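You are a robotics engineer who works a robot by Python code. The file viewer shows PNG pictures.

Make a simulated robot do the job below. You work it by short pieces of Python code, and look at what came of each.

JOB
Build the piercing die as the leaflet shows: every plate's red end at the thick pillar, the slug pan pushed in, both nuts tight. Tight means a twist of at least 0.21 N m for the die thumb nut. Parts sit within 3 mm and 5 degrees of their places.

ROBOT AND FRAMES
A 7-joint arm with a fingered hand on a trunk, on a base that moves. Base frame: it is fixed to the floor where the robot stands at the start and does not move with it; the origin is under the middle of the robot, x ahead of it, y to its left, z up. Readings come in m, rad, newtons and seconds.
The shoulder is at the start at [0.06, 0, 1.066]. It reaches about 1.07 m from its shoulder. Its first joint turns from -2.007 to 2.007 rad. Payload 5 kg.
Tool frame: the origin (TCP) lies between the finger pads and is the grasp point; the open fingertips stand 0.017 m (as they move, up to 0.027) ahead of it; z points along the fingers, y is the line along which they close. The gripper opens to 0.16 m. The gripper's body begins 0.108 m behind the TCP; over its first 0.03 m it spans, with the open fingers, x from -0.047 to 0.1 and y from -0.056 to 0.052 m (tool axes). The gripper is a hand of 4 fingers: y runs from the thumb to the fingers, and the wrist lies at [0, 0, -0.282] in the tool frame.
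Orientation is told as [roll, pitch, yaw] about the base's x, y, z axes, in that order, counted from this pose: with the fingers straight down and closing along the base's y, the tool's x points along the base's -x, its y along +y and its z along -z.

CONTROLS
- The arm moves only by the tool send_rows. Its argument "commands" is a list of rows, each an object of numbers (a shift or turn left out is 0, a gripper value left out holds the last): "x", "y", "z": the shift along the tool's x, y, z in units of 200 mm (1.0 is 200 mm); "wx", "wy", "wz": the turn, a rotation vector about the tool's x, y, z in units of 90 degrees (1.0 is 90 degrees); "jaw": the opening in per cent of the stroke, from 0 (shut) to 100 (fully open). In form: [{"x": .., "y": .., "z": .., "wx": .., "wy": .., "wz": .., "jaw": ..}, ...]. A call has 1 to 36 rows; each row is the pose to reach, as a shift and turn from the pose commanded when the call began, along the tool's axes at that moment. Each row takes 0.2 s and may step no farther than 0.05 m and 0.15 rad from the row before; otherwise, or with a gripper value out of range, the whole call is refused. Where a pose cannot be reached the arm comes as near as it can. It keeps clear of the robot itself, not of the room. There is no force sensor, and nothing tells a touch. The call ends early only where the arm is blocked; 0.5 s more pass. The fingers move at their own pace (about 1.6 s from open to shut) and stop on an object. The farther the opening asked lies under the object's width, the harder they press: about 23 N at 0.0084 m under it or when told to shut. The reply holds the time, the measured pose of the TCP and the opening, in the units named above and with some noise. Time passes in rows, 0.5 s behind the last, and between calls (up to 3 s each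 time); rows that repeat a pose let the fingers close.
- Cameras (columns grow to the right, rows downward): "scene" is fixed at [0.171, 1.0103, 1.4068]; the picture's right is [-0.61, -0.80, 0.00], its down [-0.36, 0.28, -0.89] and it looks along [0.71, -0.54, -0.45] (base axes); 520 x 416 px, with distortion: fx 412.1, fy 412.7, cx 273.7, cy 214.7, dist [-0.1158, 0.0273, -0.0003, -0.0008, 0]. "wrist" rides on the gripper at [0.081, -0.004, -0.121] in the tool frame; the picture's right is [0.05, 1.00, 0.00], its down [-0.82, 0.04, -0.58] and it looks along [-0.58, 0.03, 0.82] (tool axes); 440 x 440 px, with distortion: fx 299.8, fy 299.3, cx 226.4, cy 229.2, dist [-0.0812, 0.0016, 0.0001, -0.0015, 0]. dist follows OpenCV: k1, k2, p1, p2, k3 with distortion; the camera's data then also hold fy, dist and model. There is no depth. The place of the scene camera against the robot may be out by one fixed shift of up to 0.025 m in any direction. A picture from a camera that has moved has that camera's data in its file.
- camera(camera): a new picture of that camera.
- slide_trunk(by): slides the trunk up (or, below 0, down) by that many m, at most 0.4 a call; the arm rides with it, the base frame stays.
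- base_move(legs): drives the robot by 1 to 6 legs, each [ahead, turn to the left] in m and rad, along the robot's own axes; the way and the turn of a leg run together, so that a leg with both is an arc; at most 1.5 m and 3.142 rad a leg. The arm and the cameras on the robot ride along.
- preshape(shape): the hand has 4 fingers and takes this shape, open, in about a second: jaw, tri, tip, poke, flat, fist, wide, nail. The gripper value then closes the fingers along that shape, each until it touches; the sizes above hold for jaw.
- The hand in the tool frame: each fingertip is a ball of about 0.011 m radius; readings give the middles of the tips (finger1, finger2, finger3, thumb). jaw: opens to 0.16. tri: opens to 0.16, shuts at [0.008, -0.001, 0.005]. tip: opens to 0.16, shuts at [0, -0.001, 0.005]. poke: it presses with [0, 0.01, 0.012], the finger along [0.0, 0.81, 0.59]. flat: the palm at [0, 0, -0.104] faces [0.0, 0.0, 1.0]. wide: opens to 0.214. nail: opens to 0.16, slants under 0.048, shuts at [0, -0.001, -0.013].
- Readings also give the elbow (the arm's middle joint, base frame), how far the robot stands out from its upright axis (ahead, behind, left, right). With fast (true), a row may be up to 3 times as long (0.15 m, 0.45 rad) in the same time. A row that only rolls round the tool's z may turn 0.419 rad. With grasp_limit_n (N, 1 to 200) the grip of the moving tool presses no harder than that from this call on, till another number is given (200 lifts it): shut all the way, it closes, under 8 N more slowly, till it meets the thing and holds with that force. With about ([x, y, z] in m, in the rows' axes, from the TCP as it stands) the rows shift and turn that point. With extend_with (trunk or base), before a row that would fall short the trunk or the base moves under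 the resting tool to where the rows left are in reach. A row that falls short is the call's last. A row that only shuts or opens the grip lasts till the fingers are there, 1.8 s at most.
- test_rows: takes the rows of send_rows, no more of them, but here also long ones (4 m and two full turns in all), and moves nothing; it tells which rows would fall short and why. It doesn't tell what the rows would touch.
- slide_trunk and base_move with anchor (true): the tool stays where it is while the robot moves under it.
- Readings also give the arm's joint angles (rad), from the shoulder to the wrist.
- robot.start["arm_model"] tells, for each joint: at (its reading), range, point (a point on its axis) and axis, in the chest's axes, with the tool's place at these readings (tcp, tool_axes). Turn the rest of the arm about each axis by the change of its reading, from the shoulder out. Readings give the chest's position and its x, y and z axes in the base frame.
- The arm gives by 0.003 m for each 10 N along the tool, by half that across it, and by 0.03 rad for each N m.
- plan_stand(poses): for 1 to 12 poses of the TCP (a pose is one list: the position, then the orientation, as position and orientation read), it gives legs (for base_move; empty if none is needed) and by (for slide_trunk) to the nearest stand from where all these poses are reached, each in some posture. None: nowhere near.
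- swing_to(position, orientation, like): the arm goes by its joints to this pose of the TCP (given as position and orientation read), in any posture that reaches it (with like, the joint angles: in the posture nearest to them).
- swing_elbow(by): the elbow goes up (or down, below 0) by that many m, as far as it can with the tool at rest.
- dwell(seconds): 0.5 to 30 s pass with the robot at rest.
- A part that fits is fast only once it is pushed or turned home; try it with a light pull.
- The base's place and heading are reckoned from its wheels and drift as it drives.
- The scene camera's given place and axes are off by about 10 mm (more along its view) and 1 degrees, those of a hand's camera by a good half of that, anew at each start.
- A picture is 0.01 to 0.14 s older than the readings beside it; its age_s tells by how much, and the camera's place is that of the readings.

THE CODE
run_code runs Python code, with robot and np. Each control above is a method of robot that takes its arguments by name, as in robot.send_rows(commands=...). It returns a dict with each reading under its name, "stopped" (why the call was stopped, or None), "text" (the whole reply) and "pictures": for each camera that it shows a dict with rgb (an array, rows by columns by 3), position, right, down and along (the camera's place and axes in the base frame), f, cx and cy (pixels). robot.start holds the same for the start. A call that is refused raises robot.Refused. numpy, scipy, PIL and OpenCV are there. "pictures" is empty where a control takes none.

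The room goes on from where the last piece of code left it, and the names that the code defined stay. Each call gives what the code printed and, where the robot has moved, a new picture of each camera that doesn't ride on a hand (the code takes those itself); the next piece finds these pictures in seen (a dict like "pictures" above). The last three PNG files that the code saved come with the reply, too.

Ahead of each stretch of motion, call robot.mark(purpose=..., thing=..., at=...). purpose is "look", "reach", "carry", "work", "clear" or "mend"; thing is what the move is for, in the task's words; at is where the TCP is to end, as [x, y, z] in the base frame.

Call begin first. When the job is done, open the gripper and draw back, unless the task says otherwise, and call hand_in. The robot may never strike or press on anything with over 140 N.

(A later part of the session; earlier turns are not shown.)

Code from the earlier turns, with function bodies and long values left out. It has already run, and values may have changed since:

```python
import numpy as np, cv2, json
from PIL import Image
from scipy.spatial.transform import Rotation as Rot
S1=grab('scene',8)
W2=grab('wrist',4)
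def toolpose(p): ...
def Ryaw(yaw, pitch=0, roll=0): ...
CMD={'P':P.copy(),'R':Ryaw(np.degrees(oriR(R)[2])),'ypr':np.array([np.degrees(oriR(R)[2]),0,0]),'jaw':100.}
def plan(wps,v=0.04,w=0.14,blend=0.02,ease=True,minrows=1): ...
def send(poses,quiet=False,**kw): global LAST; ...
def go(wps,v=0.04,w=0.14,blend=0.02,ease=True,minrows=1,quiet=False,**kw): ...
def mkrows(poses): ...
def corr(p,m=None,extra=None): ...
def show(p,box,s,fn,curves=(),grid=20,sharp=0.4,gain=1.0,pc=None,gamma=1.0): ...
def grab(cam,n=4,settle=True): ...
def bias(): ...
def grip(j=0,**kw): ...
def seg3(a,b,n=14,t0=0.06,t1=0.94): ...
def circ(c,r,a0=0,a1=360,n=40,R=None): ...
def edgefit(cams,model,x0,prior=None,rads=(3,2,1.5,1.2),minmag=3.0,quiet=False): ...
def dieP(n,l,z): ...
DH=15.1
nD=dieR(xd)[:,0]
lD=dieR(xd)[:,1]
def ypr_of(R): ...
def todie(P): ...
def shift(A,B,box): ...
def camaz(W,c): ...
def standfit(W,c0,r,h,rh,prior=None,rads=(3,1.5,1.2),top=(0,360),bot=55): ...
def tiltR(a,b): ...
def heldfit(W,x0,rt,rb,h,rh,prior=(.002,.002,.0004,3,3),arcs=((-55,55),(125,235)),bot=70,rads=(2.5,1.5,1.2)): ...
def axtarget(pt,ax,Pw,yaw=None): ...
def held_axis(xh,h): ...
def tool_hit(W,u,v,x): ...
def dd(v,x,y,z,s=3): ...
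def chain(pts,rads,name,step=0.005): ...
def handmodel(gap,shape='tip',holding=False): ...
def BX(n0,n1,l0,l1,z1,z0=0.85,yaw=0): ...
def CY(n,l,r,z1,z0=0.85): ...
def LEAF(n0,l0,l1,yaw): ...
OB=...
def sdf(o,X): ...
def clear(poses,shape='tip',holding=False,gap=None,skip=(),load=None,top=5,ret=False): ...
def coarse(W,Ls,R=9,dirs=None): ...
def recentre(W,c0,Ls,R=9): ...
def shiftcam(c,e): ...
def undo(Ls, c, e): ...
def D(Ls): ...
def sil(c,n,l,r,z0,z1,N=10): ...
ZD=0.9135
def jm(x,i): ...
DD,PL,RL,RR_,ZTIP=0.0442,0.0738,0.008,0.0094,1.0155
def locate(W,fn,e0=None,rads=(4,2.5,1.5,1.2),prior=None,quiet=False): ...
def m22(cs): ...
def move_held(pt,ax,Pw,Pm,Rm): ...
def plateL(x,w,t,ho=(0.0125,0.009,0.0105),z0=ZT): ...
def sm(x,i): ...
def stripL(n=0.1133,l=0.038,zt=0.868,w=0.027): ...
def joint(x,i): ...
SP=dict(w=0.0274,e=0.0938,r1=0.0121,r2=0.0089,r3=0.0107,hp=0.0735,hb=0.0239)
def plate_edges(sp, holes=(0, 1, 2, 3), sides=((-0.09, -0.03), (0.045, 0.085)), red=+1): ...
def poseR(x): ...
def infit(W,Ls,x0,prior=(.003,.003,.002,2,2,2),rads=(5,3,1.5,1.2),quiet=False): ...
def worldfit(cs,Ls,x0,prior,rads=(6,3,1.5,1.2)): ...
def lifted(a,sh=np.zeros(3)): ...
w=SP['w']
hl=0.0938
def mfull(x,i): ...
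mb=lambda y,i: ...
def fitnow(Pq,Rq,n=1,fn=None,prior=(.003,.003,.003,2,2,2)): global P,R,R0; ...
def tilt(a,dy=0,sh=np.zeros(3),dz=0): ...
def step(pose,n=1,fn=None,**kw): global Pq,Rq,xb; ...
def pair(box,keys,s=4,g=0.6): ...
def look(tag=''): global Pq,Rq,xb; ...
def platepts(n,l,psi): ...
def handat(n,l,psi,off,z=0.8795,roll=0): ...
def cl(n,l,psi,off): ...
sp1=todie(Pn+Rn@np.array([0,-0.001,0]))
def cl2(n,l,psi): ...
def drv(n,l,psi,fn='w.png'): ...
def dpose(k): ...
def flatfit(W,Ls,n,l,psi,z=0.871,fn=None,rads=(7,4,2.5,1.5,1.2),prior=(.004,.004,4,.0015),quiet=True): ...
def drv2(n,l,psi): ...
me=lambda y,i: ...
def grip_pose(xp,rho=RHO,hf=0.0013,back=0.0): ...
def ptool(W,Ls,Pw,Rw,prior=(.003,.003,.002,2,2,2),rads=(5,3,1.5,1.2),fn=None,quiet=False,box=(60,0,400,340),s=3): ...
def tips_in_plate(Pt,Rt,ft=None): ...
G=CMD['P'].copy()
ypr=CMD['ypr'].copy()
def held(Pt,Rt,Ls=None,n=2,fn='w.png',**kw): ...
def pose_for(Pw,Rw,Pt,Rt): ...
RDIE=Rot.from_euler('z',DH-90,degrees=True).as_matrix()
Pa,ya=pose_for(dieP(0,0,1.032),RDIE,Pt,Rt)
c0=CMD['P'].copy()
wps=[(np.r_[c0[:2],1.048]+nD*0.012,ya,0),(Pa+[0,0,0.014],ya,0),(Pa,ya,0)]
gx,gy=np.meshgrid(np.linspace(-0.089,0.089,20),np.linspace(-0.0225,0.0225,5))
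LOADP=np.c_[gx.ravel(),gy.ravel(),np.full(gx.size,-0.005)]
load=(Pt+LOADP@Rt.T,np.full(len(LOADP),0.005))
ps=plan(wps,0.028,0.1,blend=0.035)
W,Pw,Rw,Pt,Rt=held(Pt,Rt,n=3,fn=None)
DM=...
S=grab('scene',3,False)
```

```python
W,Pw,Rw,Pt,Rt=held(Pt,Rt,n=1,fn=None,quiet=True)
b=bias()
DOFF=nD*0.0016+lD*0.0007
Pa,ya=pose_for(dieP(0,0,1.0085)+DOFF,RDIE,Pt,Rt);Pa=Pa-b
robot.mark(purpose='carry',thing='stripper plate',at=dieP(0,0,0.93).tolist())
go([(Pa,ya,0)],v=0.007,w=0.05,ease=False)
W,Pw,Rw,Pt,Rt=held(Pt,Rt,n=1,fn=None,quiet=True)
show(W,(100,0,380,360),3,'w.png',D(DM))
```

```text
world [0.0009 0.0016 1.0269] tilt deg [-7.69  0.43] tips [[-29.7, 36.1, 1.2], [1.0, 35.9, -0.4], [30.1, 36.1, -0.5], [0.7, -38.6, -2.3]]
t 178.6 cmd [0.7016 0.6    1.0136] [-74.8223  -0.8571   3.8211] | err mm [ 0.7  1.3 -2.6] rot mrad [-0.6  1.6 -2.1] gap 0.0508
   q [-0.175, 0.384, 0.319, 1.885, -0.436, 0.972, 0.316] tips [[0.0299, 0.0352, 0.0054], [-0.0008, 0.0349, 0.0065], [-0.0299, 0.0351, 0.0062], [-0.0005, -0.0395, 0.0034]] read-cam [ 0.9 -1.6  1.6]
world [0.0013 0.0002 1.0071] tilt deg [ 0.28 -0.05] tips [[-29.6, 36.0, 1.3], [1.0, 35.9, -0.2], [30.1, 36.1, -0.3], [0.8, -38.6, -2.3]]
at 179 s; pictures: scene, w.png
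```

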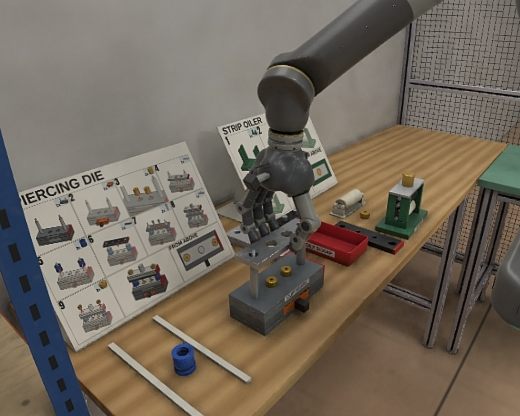

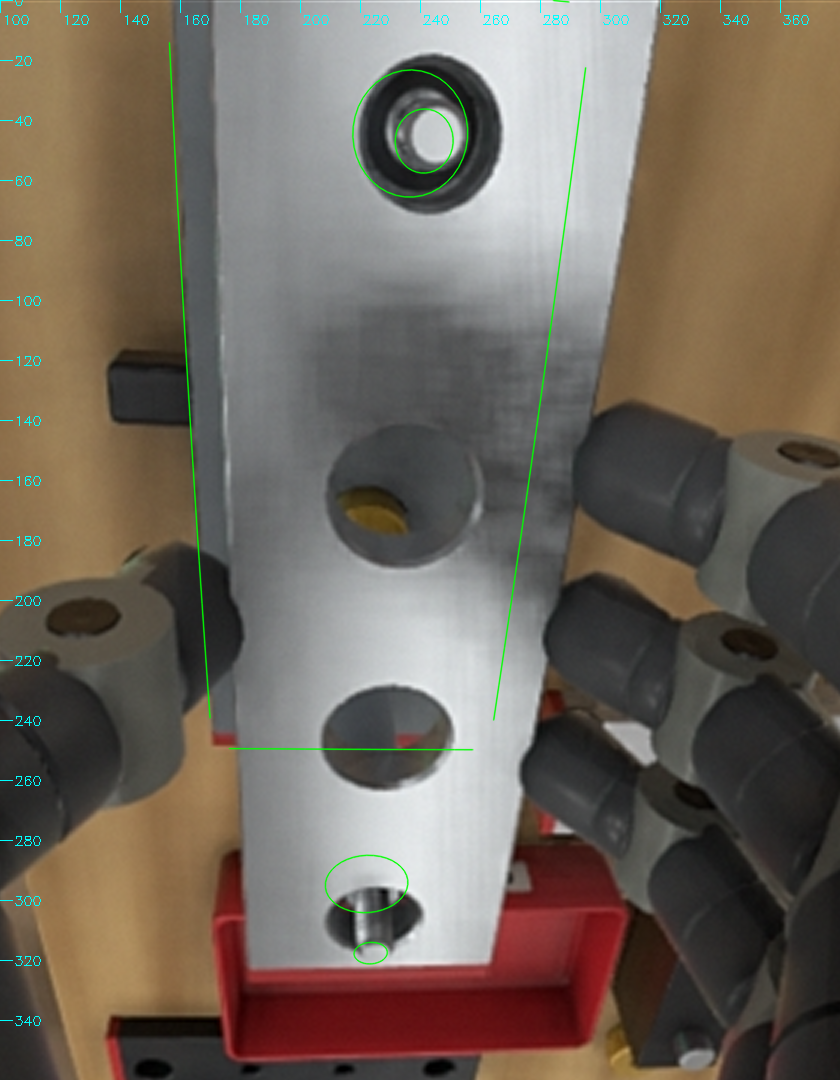

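```python
def studs(W,x0=(0.001,0.0007,0,0),rads=(3,2,1.2),quiet=True):
    def m(x,i): return D([circ([x[0]+x[2],x[1]+PL,ZTIP+x[3]],0.0029,n=20),circ([x[0]-x[2],x[1]-PL,ZTIP+x[3]],0.0029,n=14)])
    x=edgefit([corr(W)],m,x0,prior=(.003,.003,.001,.001),rads=rads,quiet=quiet);return x,m(x,0)
W,Pw,Rw,Pt,Rt=held(Pt,Rt,n=3,fn=None,quiet=True)
xs_,cs=studs(W,(0.001,0.0007,0.0005,0),quiet=False)
hT=todie(Pw-Rw[:,0]*0.0735);hK=todie(Pw+Rw[:,0]*0.0735)
print('thin: stud-hole',(np.array([xs_[0]+xs_[2],xs_[1]+PL])-hT[:2])*1e3,'thick',(np.array([xs_[0]-xs_[2],xs_[1]-PL])-hK[:2])*1e3)
Image.fromarray(np.hstack([show(W,(210,10,280,80),7,None,cs),show(W,(190,270,260,340),7,None,cs)])).save('a.png')
```

```text
world [0.0013 0.0002 1.0071] tilt deg [ 0.33 -0.06] tips [[-29.6, 36.0, 1.3], [1.0, 35.9, -0.2], [30.1, 36.1, -0.3], [0.8, -38.6, -2.4]]
fit [0.0012 0.0007 0.0002 0.0007] sd [0.0001 0.0001 0.0001 0.0001]
  med res px [(20, -0.3), (14, 0.04)]
thin: stud-hole [-0.001   0.8721] thick [-0.2094  0.2718]
at 179 s; pictures: a.png
```

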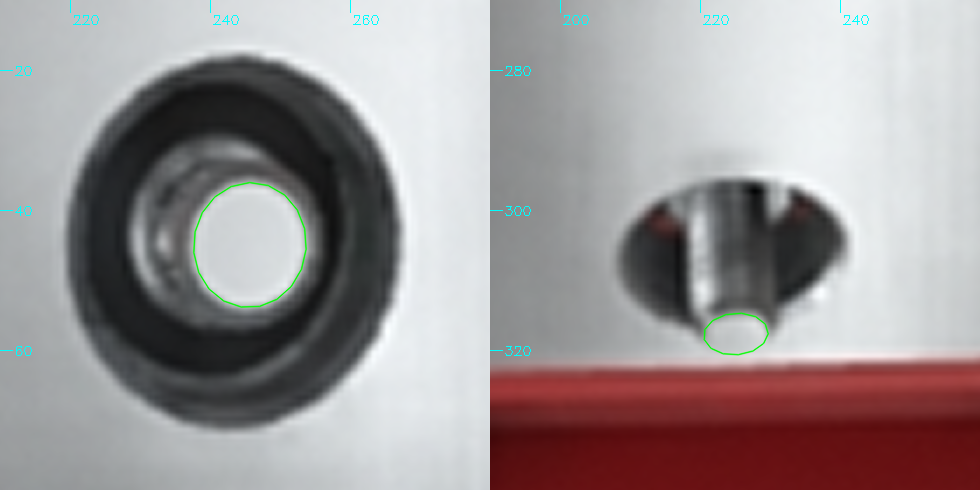

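```python
Pa=CMD['P']+lD*0.0005-nD*0.0001
go([(Pa-[0,0,0.012],None,0),(Pa-[0,0,0.030],None,0)],v=0.006,blend=0)
W,Pw,Rw,Pt,Rt=held(Pt,Rt,n=1,fn=None,quiet=True)
show(W,(100,0,380,360),3,'w.png',D(DM))
```

```text
t 180.2 cmd [0.7014 0.6005 0.9836] [-74.8223  -0.8571   3.8211] | err mm [-1.2  0.9 -0.3] rot mrad [-1.4  0.7 -1.9] gap 0.0505
   q [-0.19, 0.424, 0.307, 1.911, -0.438, 0.894, 0.361] tips [[0.0299, 0.0352, 0.0054], [-0.0008, 0.0349, 0.0065], [-0.0299, 0.0351, 0.0062], [-0.0005, -0.0395, 0.0034]] read-cam [ 2.3 -1.5  0.4]
world [-0.0005  0.0008  0.9792] tilt deg [-0.08  0.41] tips [[-29.6, 35.9, 1.5], [1.0, 35.6, -0.2], [30.1, 35.8, -0.5], [0.7, -38.8, -1.9]]
at 180 s; pictures: scene, w.png
```

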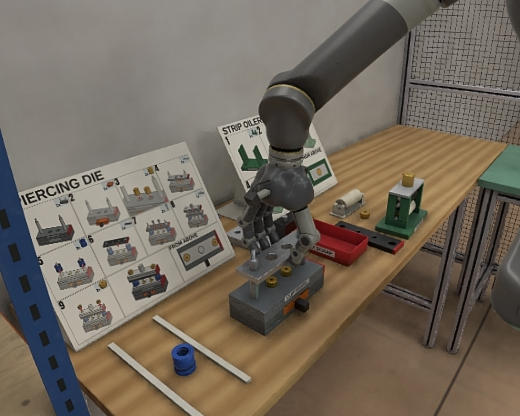

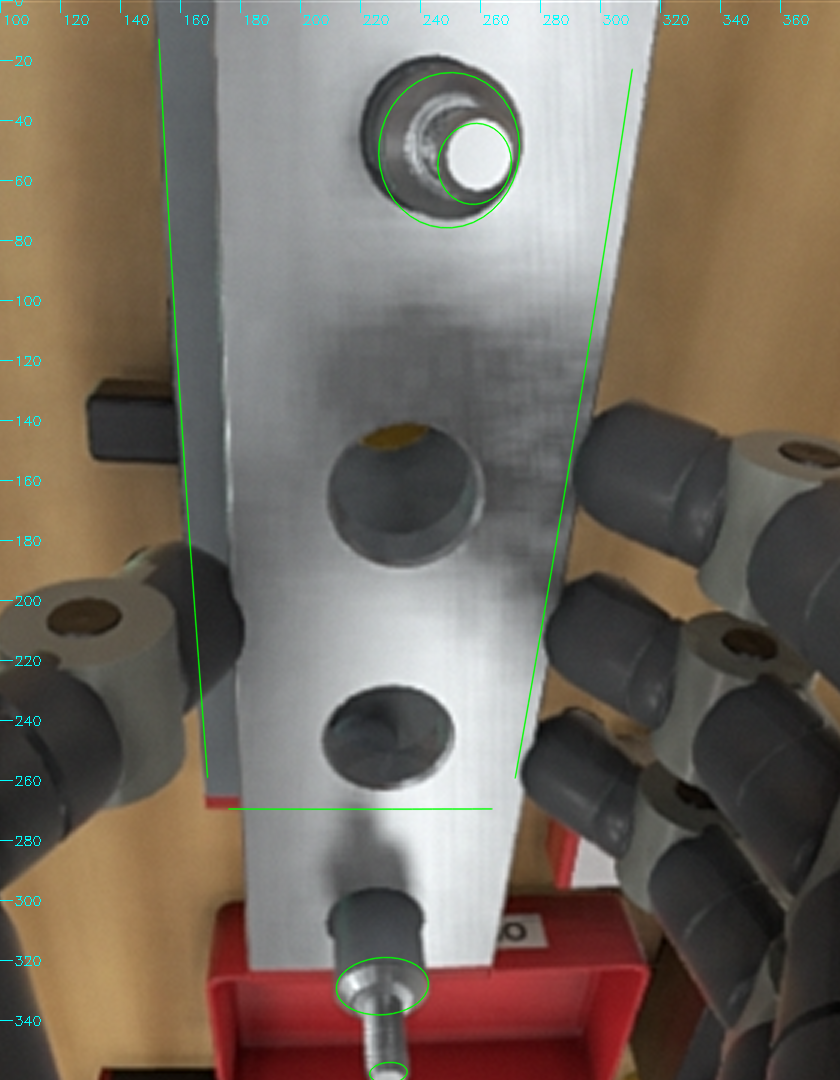

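```python
Pa=CMD['P'].copy()
go([(Pa-[0,0,0.0465],None,0)],v=0.010)
W,Pw,Rw,Pt,Rt=held(Pt,Rt,n=1,fn=None,quiet=True)
show(W,(100,0,380,360),3,'w.png')
```

```text
t 181.6 cmd [0.7014 0.6005 0.9371] [-74.8223  -0.8571   3.8211] | err mm [ 0.9 -0.1 -0.8] rot mrad [-1.2  1.4 -4. ] gap 0.0504
   q [-0.209, 0.503, 0.283, 1.934, -0.44, 0.778, 0.422] tips [[0.0299, 0.0352, 0.0054], [-0.0008, 0.0349, 0.0065], [-0.0299, 0.0351, 0.0062], [-0.0005, -0.0395, 0.0034]] read-cam [-0.1 -0.8  0.6]
world [ 0.0013 -0.0006  0.9322] tilt deg [ 0.   -0.43] tips [[-29.5, 35.9, 1.1], [1.2, 35.7, -0.2], [30.3, 35.8, -0.1], [0.9, -38.8, -1.9]]
at 182 s; pictures: scene, w.png
```

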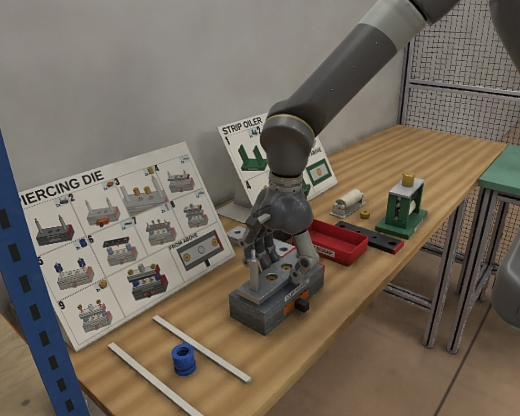

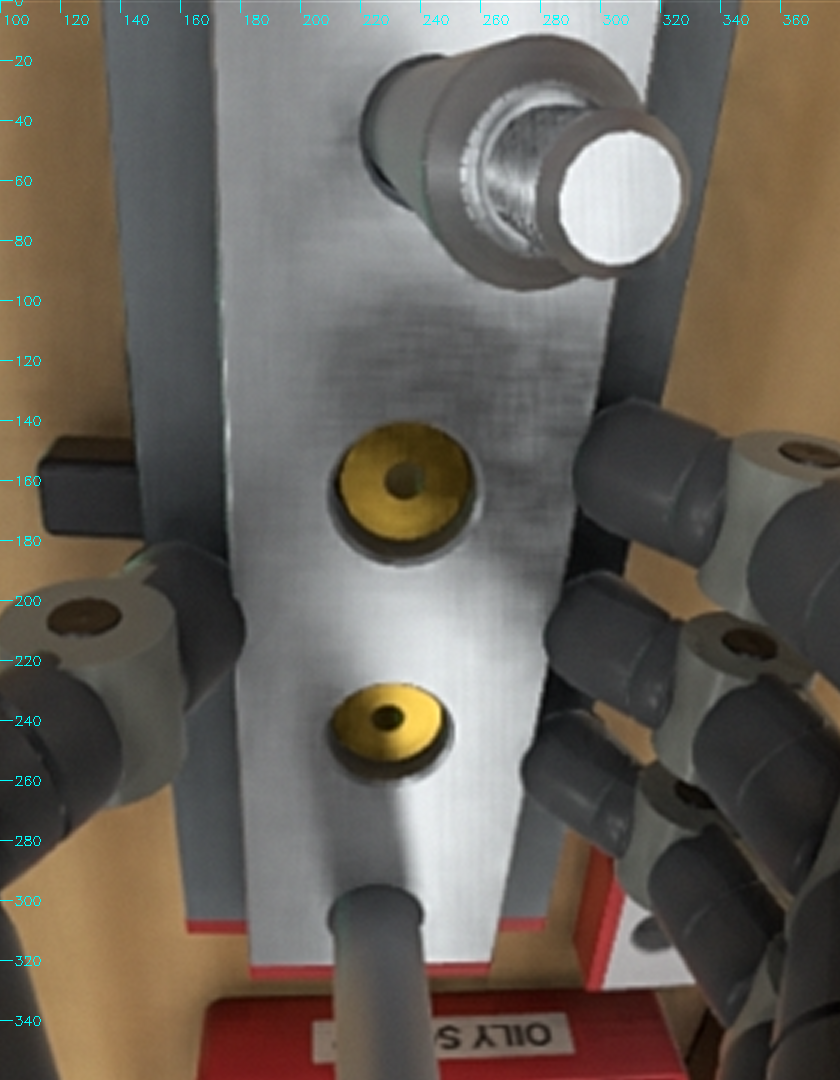

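```python
Pa=CMD['P']-[0,0,0.0025];ypr=CMD['ypr'].copy()
robot.mark(purpose='clear',thing='stripper plate',at=(Pa+[0,0,0.02]).tolist())
send([(Pa,ypr,0),(Pa,ypr,42),(Pa+[0,0,0.002],ypr,42)])
W=grab('wrist',3);P,R=toolpose(W)
LG2=[seg3([-0.06,-w,0],[-0.045,-w,0],8),seg3([-0.055,w,0],[-0.045,w,0],6),seg3([0.05,-w,0],[0.085,-w,0],8),seg3([0.06,w,0],[0.085,w,0],6),seg3([hl,-0.025,0],[hl,-0.013,0],5),seg3([hl,0.013,0],[hl,0.025,0],5),circ([SP['hp'],0,0],SP['r3'],110,250,12)]
Pw,Rw,Pt,Rt=ptool(W,LG2,dieP(0.001,0,0.9235),RDIE,fn='w.png',box=(100,0,380,360));print(todie(Pw),Rw[:,2])
S=grab('scene',3,False);show(S,(210,230,340,340),7,'a.png')
```

```text
t 183.4 cmd [0.7014 0.6005 0.9366] [-74.8223  -0.8571   3.8211] | err mm [-0.6 -0.9 -0.3] rot mrad [ 0.4  2.  -2.7] gap 0.0677
   q [-0.209, 0.503, 0.281, 1.936, -0.44, 0.777, 0.422] tips [[0.0298, 0.0442, 0.0058], [-0.0003, 0.0431, 0.006], [-0.0306, 0.0439, 0.006], [0.0, -0.047, 0.0044]] read-cam [1.3 0.5 1.4]
fit [-0.0014  0.0044  0.003   0.0628 -0.1497 -0.1968] sd [0.0001 0.0003 0.0002 0.2492 0.1394 0.0377]
  med res px [(8, 0.01), (5, -0.0), (8, 0.03), (6, -0.02), (5, 0.01), (5, -0.04), (6, -0.01)]
[0.0008 0.0046 0.9265] [-0.0017  0.0022  1.    ]
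at 183 s; pictures: scene, w.png, a.png
```

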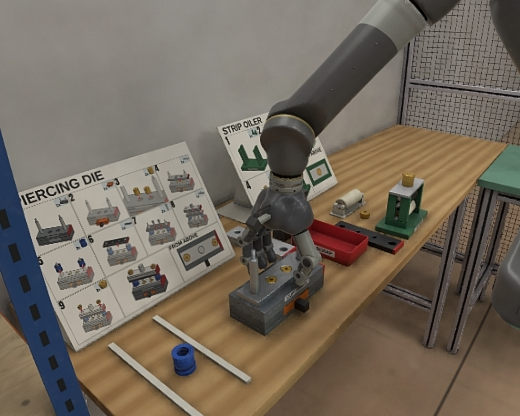

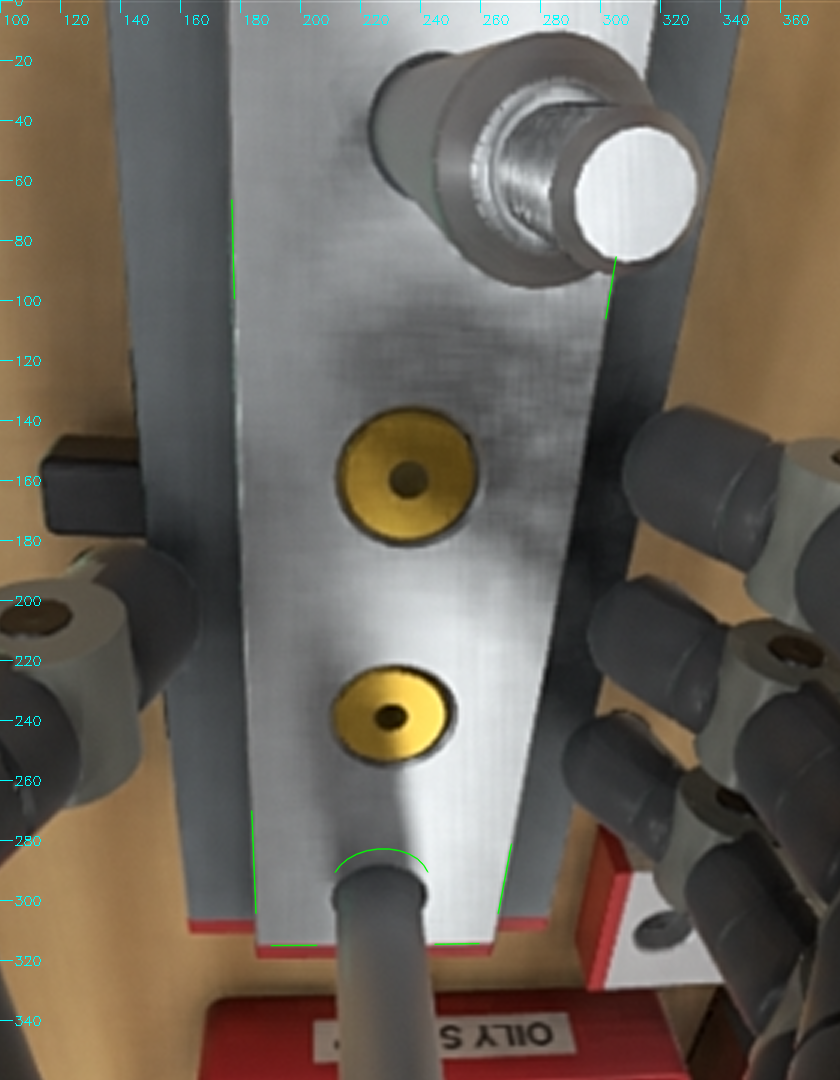

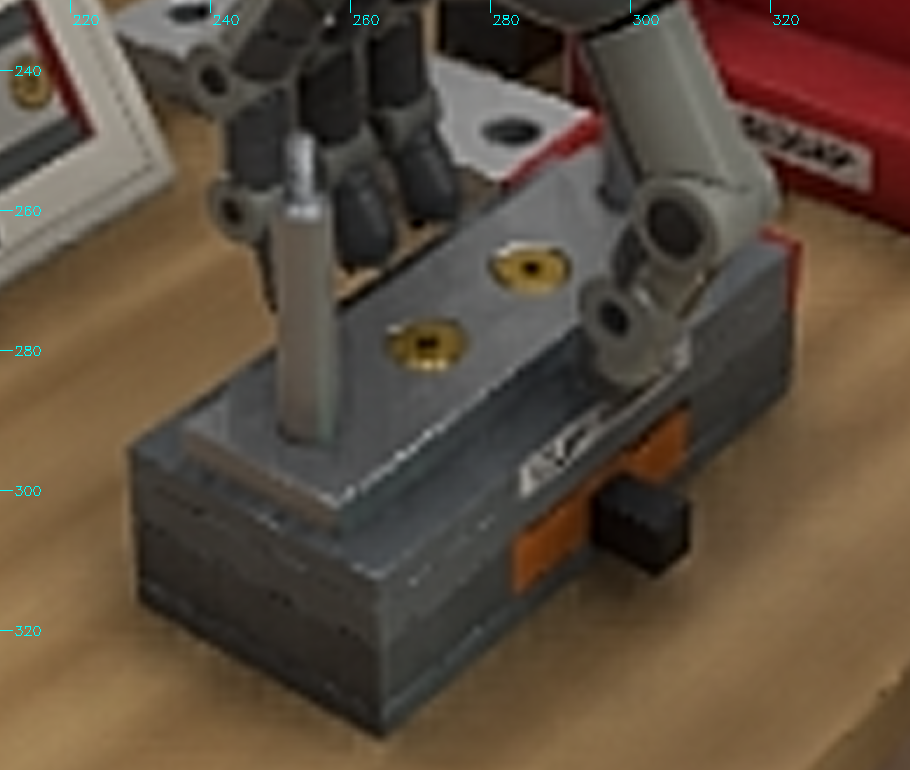

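```python
pc=corr(W)
def mrel(x,i):
    dn,dl,dz,yw,zp,zb,pn=x
    Rz=Rot.from_euler('z',yw,degrees=True).as_matrix()
    L=[seg3([-DD,0.04,ZD],[-DD,0.08,ZD]),seg3([DD,0.04,ZD],[DD,0.055,ZD]),seg3([-DD,-0.09,ZD],[-DD,-0.06,ZD]),seg3([DD,-0.09,ZD],[DD,-0.07,ZD]),
       seg3([pn-w,0.02,ZD+zp],[pn-w,0.08,ZD+zp]),seg3([pn+w,0.0,ZD+zp],[pn+w,0.045,ZD+zp]),seg3([pn-w,-0.085,ZD+zp],[pn-w,-0.03,ZD+zp]),seg3([pn+w,-0.085,ZD+zp],[pn+w,-0.05,ZD+zp]),
       circ([0,0.024,ZD+zb],0.0032,n=16),circ([0,-0.024,ZD+zb],0.0032,n=14),circ([pn,0.024,ZD+zp],0.0121,n=24),circ([pn,-0.024,ZD+zp],0.0121,n=24)]
    return D([l@Rz.T+[dn,dl,dz] for l in L])
x=edgefit([pc],mrel,[0.0008,0.0005,0,0,0.012,0.012,0],prior=(.003,.003,.002,1,.003,.003,.001),rads=(3,2,1.2))
show(W,(120,0,360,340),3,'w.png',mrel(x,0))
sc=corr(S)
cs=[(c,col) for z,col in((ZD,(255,0,0)),(ZD+0.012,(0,255,0))) for c in D([seg3([-w,hl,z],[w,hl,z]),seg3([-w,hl,z],[-w,0.03,z])])]+D([seg3([-DD,0.0988,ZD],[DD,0.0988,ZD]),seg3([-DD,0.0988,ZD],[-DD,0,ZD])])
show(S,(225,270,295,325),14,'a.png',cs,gamma=0.7)
```

```text
fit [ 0.0004 -0.0002  0.002  -0.1808  0.0112  0.0109  0.0004] sd [0.     0.0001 0.0001 0.0224 0.0002 0.0002 0.    ]
  med res px [(14, 0.28), (14, 0.08), (14, -0.03), (14, -0.07), (14, 0.18), (14, -0.14), (14, 0.14), (14, -0.01), (16, 0.04), (14, 0.12), (22, -0.26), (24, -0.4)]
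at 183 s; pictures: w.png, a.png
```

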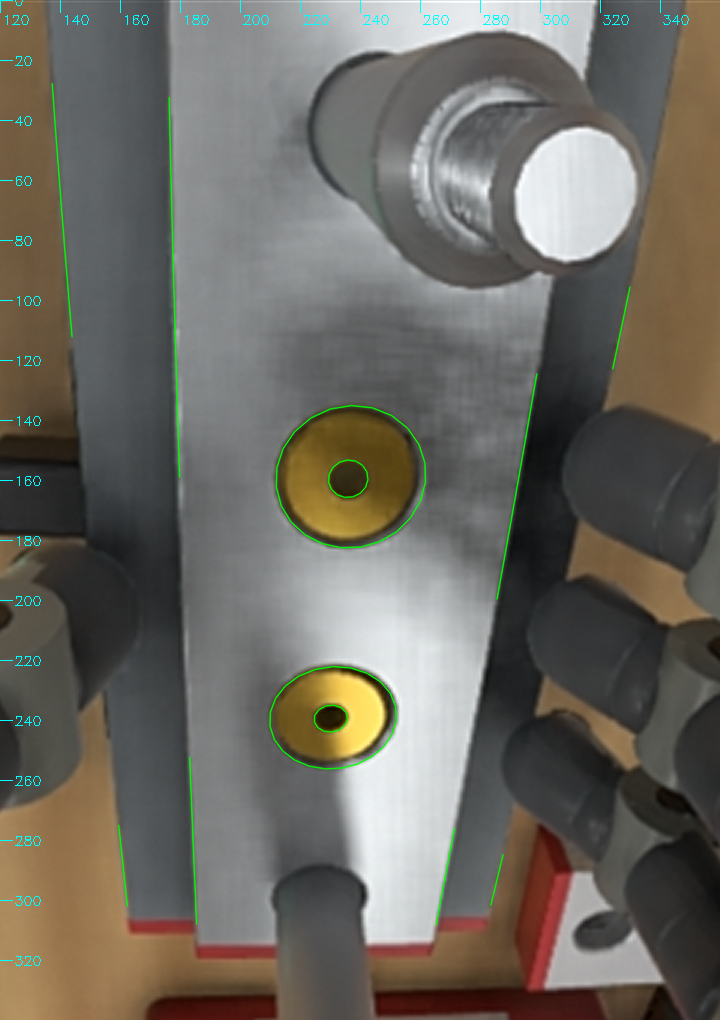

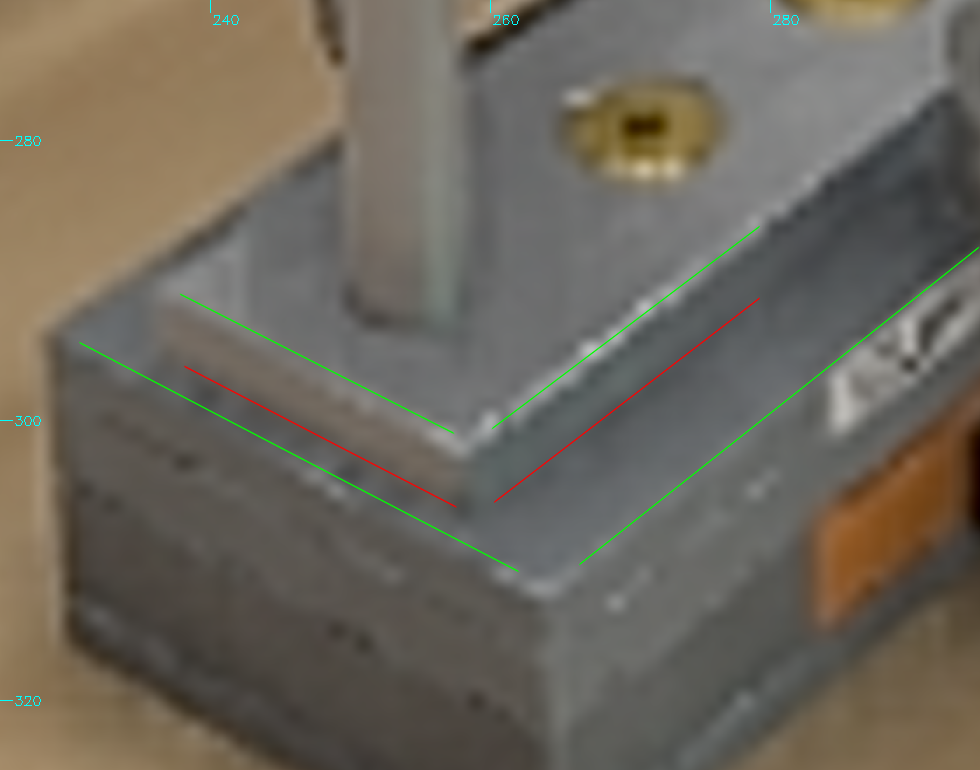

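```python
OB['strip']=BX(-0.0274,0.0274,-0.094,0.094,0.9255,z0=0.91)
SA=dieP(sp1[0],sp1[1],0.94)
wps=[(CMD['P']+[0,0,0.03]+lD*0.015,[DH-90,0,2],55),(dieP(0.008,0.15,0.965),[DH-90,0,0],80),(SA,[DH-90,0,0],100)]
ps=plan(wps,0.045,0.14);clear(ps,'jaw');clear(ps,'jaw',gap=0.068)
robot.mark(purpose='reach',thing='spring',at=dieP(sp1[0],sp1[1],0.888).tolist())
send(ps)
LAST=robot.preshape(shape='tip');CMD['jaw']=100
W=grab('wrist',3);P,R=toolpose(W)
c0=dieP(sp1[0],sp1[1],0.8975)
xs_,cs=standfit(W,c0,0.0181,0.0378,0.0102,prior=(.004,.004,.003,.0001,.001,.0001),rads=(6,3,1.5,1.2))
print(todie(xs_[:3]),xs_[3:]);print('in tool',R.T@(xs_[:3]-P))
show(W,(170,100,290,235),6,'w.png',cs,gamma=0.7)
```

```text
clear: [('strip', 24, 'thumb', 0), ('die', 26, 'thumb', 0), ('butL', 38, 'thumb', 0), ('butR', 40, 'f3', 0), ('pilL', 42, 'thumb', 2)] rows 7
clear: [('strip', 19, 'thumb', 0), ('die', 26, 'thumb', 0), ('pilL', 27, 'thumb', 1), ('butL', 32, 'thumb', 0), ('spring1', 34, 'f2', 6)] rows 7
t 185.8 cmd [0.6482 0.8418 0.94  ] [-74.9   0.    0. ] | err mm [-0.4  1.6  0. ] rot mrad [ 4.1 -0.8 -0.2] gap 0.1598
   q [-0.613, 0.859, 0.265, 1.271, -0.567, 1.22, 0.557] tips [[0.0292, 0.0898, 0.0067], [-0.0011, 0.0915, 0.0062], [-0.0298, 0.0902, 0.0066], [0.0, -0.0937, 0.0044]] read-cam [ 0.6 -1.9  1.7]
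fit [0.6491 0.843  0.8988 0.0182 0.0372 0.0101] sd [0.0002 0.0005 0.001  0.0001 0.0004 0.0001]
  med res px [(39, -0.02), (16, 0.0), (14, 0.01)]
[0.0135 0.247  0.8988] [0.0182 0.0372 0.0101]
in tool [-0.001   0.001   0.0411]
at 187 s; pictures: scene, w.png
```

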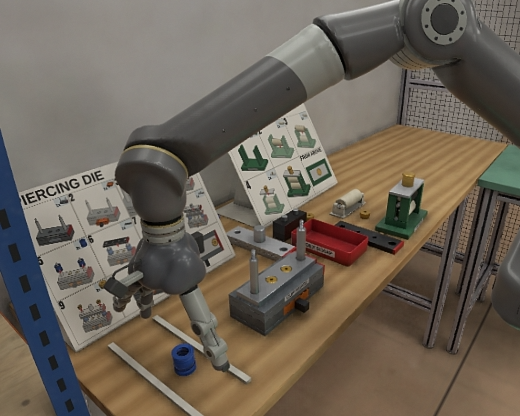

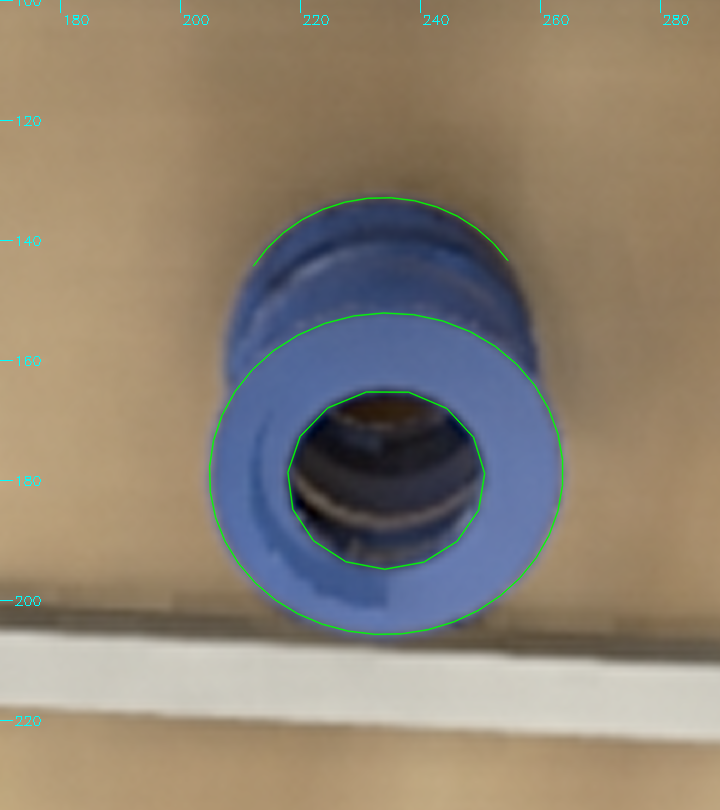

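```python
G=CMD['P']+CMD['R']@np.array([-0.001,0.002,0]);G[2]=0.889
CMD['jaw']=30
go([(G,None,30)],v=0.009)
grip(0)
Wg=grab('wrist',2,False);P,R=toolpose(Wg)
xs_,cs=standfit(Wg,xs_[:3],0.0182,0.0372,0.0101,prior=(.003,.003,.002,.0001,.001,.0001),rads=(5,3,1.5,1.2));spT=R.T@(xs_[:3]-P);print('in tool',spT)
show(Wg,(170,140,300,280),6,'w.png',cs,gamma=0.7)
```

```text
t 188.6 cmd [0.6504 0.8413 0.889 ] [-74.9   0.    0. ] | err mm [-0.2 -0.3 -1. ] rot mrad [1.9 1.2 1.2] gap 0.0602
   q [-0.599, 0.934, 0.281, 1.281, -0.579, 1.126, 0.607] tips [[0.0296, 0.1254, -0.0151], [-0.0002, 0.0351, 0.0063], [-0.0301, 0.125, -0.0151], [0.0004, -0.0483, 0.003]] read-cam [ 1.  -1.3  1.5]
t 190.1 cmd [0.6504 0.8413 0.889 ] [-74.9   0.    0. ] | err mm [-0.4 -0.3 -1.3] rot mrad [1.9 1.2 1.3] gap 0.0354
   q [-0.599, 0.934, 0.281, 1.281, -0.579, 1.126, 0.607] tips [[0.0304, 0.1137, -0.0053], [0.0005, 0.0238, 0.0044], [-0.0294, 0.111, -0.0048], [-0.0001, -0.0303, 0.0032]] read-cam [ 1.2 -1.2  1.4]
fit [0.648  0.8424 0.8981 0.0181 0.0372 0.0102] sd [0.0002 0.0005 0.0008 0.0001 0.0003 0.0001]
  med res px [(39, -0.01), (16, 0.05), (14, -0.04)]
in tool [ 0.0018 -0.0016 -0.0104]
at 190 s; pictures: scene, w.png
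```

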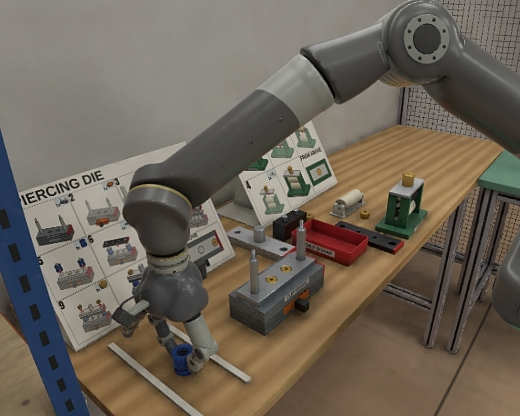

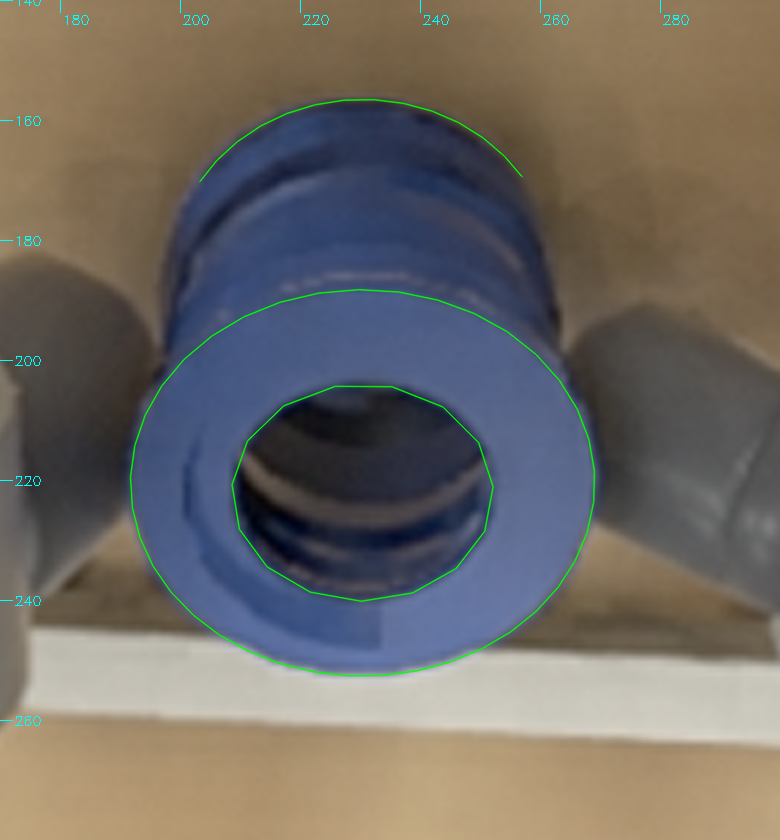

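```python
Pa=dieP(0.0008,PL+0.0005,1.049)-Ryaw(DH-90)@np.r_[spT[:2],0]
robot.mark(purpose='carry',thing='spring',at=dieP(0,PL,0.953).tolist())
wps=[(CMD['P']+[0,0,0.05],None,0),(Pa+lD*0.05+[0,0,0.018],None,0),(Pa+[0,0,0.008],None,0),(Pa,None,0)]
SPL=lambda t:(np.array([t+[0,0,z] for z in(0.012,0.018,0.022)]),np.full(3,0.02))
ps=plan(wps,0.04,0.14,blend=0.03);clear(ps[2:],'tip',holding=True,gap=0.034,load=SPL(spT),skip=('spring1',))
send(ps)
W=grab('wrist',3)
xh,cs=heldfit(W,np.r_[spT,0,0],0.0182,0.0182,0.0372,0.0101,prior=(.001,.001,.001,3,3),arcs=((-170,-10),(10,170)),bot=50)
def mL(cs): return [seg3([-DD,0.03,ZD],[-DD,0.097,ZD]),seg3([DD,0.03,ZD],[DD,0.097,ZD]),seg3([-DD,0.0988,ZD],[DD,0.0988,ZD]),seg3([-w,0.04,0.9255],[-w,0.09,0.9255]),seg3([w,0.04,0.9255],[w,0.09,0.9255]),seg3([-w,hl,0.9255],[w,hl,0.9255])]+sil(cs,0,PL,RL,0.93,0.98)
show(W,(130,40,330,300),4,'w.png',cs+D(mL(corr(W))),gamma=0.8)
```

```text
clear: [('pilL', 1, 'load', 6), ('bat1', 75, 'load', 0), ('bench', 78, 'load', 0), ('strip', 92, 'load', 6), ('leaf1', 94, 'f3', 0)] rows 7
t 193.2 cmd [0.6838 0.6715 1.049 ] [-74.9   0.    0. ] | err mm [-0.5  0.1 -1.5] rot mrad [0.2 3.2 0.3] gap 0.0347
   q [-0.332, 0.459, 0.29, 1.663, -0.483, 1.225, 0.316] tips [[0.0301, 0.0949, 0.0039], [0.0005, 0.0238, 0.0044], [-0.0299, 0.104, 0.0012], [-0.0001, -0.0303, 0.0032]] read-cam [2.  0.6 1.6]
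fit [ 0.0018 -0.0013 -0.0103  0.6071 -0.5226] sd [0.0001 0.0001 0.0002 0.1785 0.1651]
  med res px [(15, -0.02), (16, -0.09), (22, -0.03), (16, 0.18)]
at 193 s; pictures: scene, w.png
```

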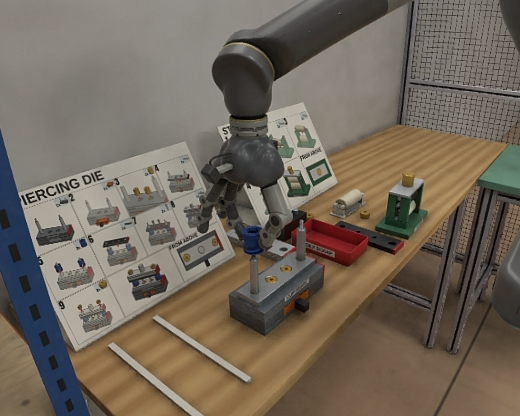

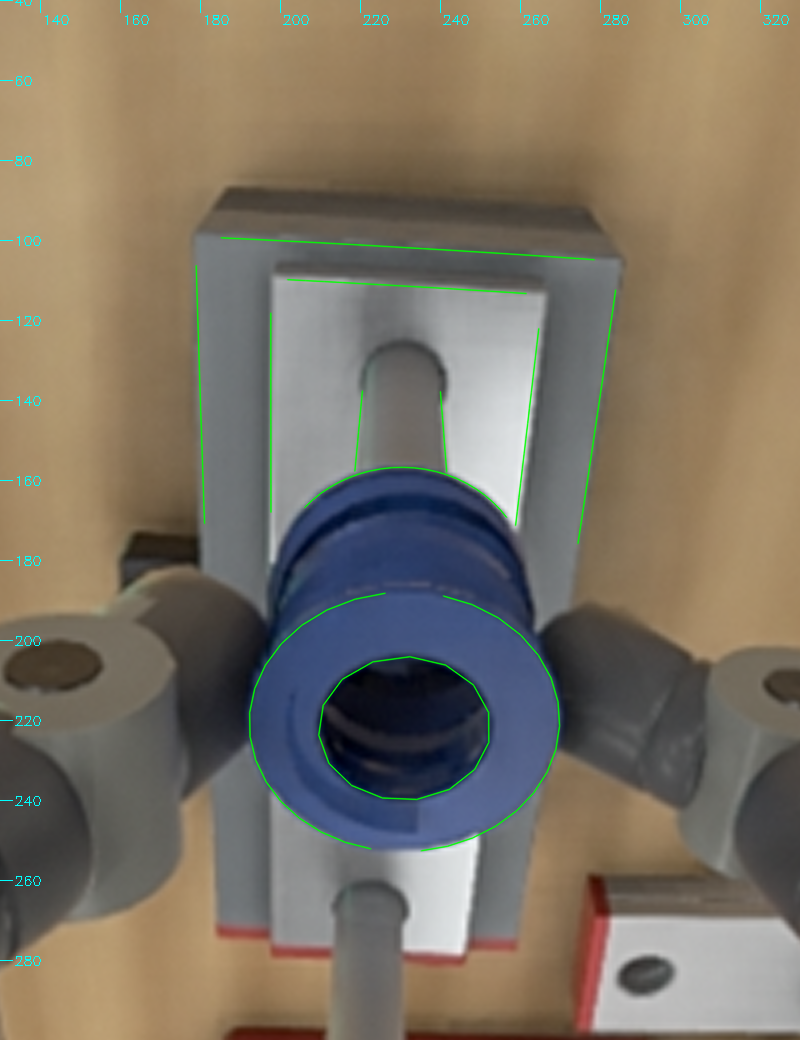

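```python
ZS=0.9252
def mL(cs): return [seg3([-DD,0.04,ZD],[-DD,0.097,ZD]),seg3([DD,0.03,ZD],[DD,0.097,ZD]),seg3([-0.04,0.0992,ZD],[0.04,0.0992,ZD]),seg3([-w,0.045,ZS],[-w,0.09,ZS]),seg3([w,0.045,ZS],[w,0.09,ZS]),seg3([-0.024,hl,ZS],[0.024,hl,ZS]),seg3([-DD,-0.09,ZD],[-DD,-0.06,ZD],6),seg3([DD,-0.09,ZD],[DD,-0.06,ZD],6),circ([0,PL,ZS],0.0087,20,160,12)]+sil(cs,0,PL,RL,0.93,0.965)+sil(cs,0,-PL,RR_,0.935,0.985)
Pm,Rm,cs_,cv_=locate(W,mL)
pt,ax=held_axis(xh,0.0372)
print('bottom',todie(Pm+Rm@pt)-[0,PL,0],'top',todie(Pm+Rm@xh[:3])-[0,PL,0])
show(W,(160,70,300,340),4,'w.png',cv_,gamma=0.8)
```

```text
fit [-0.0015 -0.0018 -0.0023  0.0024 -0.0044  0.0033] sd [0.0005 0.0008 0.0006 0.0035 0.002  0.0007]
  med res px [(14, 0.3), (14, 0.36), (14, -0.09), (14, -0.05), (14, -0.36), (14, -0.07), (6, 0.01), (6, -0.16), (12, -0.13), (10, -0.49), (10, 0.06), (10, 0.02), (9, -0.03)]
bottom [-0.0004 -0.001   1.0182] top [-0.     -0.0008  1.0554]
at 193 s; pictures: w.png
```

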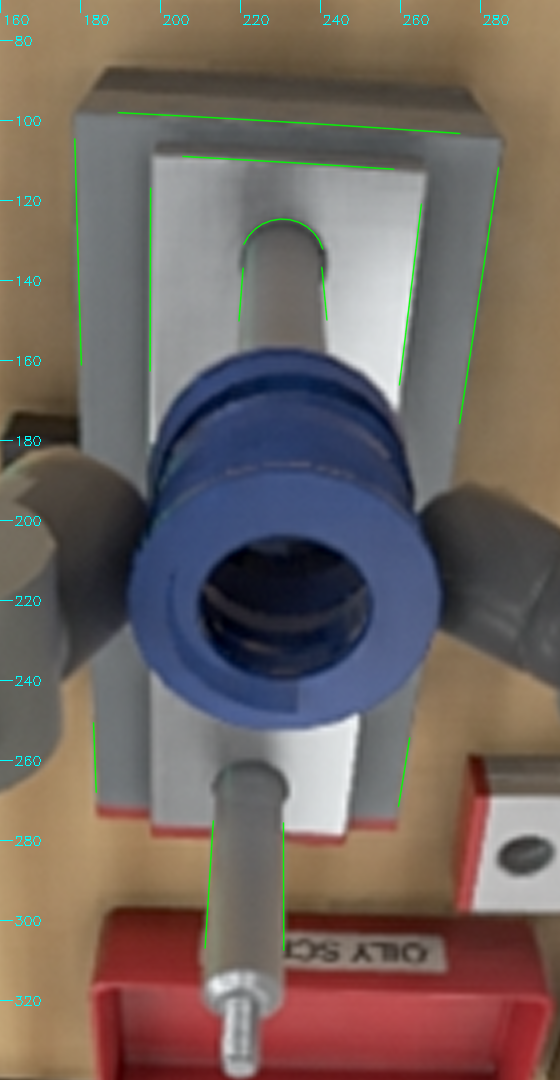

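```python
Pa=CMD['P']+nD*0.0003+lD*0.0009
go([(Pa-[0,0,0.012],None,0),(Pa-[0,0,0.0925],None,0)],v=0.014,blend=0.005)
W=grab('wrist',2,False)
xh2,cs=heldfit(W,xh,0.0182,0.0182,0.0372,0.0101,prior=(.001,.001,.001,3,3),arcs=((-150,-30),(30,150)),bot=50)
P,R=toolpose(W);pt,ax=held_axis(xh2,0.0372);print('bottom',todie(P+R@pt)-[0,PL,0])
show(W,(130,40,330,340),3,'w.png',cs,gamma=0.8)
```

```text
t 195.5 cmd [0.6839 0.6725 0.9565] [-74.9   0.    0. ] | err mm [-3.8  0.4 -0.9] rot mrad [-2.3  0.8  0.1] gap 0.0346
   q [-0.353, 0.576, 0.267, 1.738, -0.457, 0.997, 0.426] tips [[0.0301, 0.0949, 0.0039], [0.0005, 0.0238, 0.0044], [-0.0299, 0.104, 0.0012], [-0.0001, -0.0303, 0.0032]] read-cam [ 3.4 -0.2  1.6]
fit [ 0.002  -0.0013 -0.0103  0.5228 -0.843 ] sd [0.0001 0.     0.0002 0.1744 0.1426]
  med res px [(16, 0.01), (14, -0.01), (22, -0.01), (12, 0.19)]
bottom [-0.0026  0.0024  0.9287]
at 196 s; pictures: scene, w.png
```

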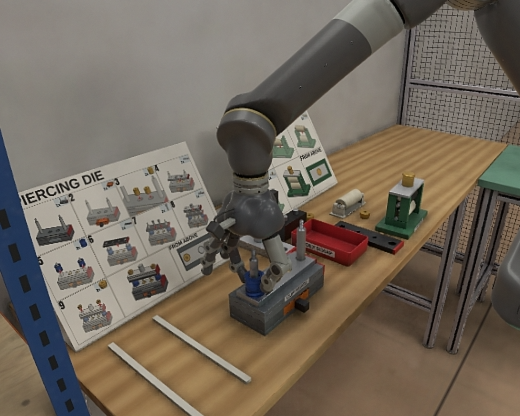

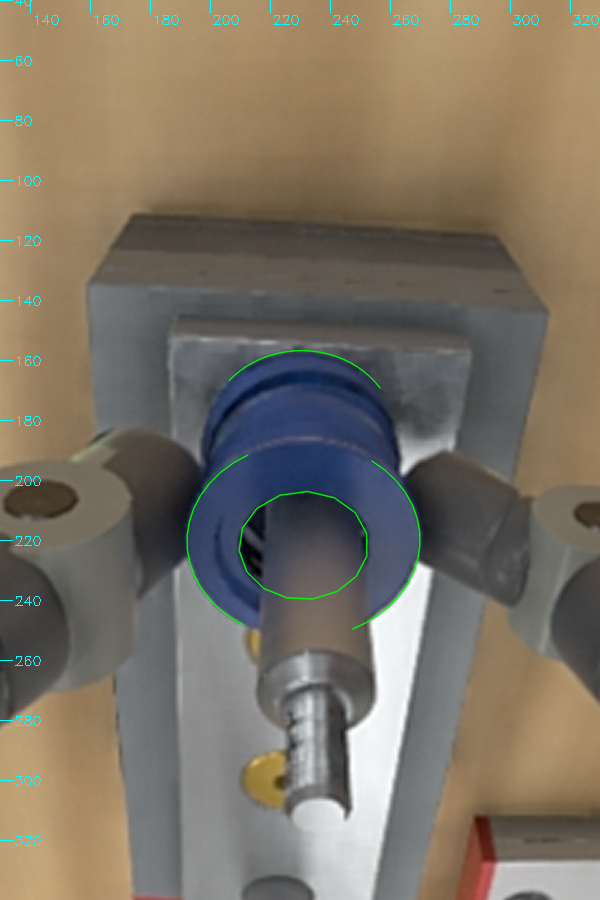

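```python
def obcurves(names):
    out=[]
    for k in names:
        o=OB[k]
        if o[0]=='b':
            import itertools
            C={s:o[1]+o[3]@(np.array(s)*o[2]) for s in itertools.product((-1,1),repeat=3)}
            for s in C:
                for i in range(3):
                    if s[i]<0:
                        t=list(s);t[i]=1;out.append(seg3(C[s],C[tuple(t)],8))
        else: out+=[circ(o[1]+[0,0,o[3]],o[2]),circ(np.r_[o[1][:2],0.86],o[2])]
    return D(out)
show(W2,(0,120,440,440),2,'a.png',obcurves(['leaf1','leaf2','spring2','top','leaf1back','leaf2back']))
show(W2,(100,200,300,360),5,'b.png')
show(S1,(150,100,350,290),5,'c.png',obcurves(['leaf1','leaf2','spring2']))
```

```text
at 196 s; pictures: a.png, b.png, c.png
```

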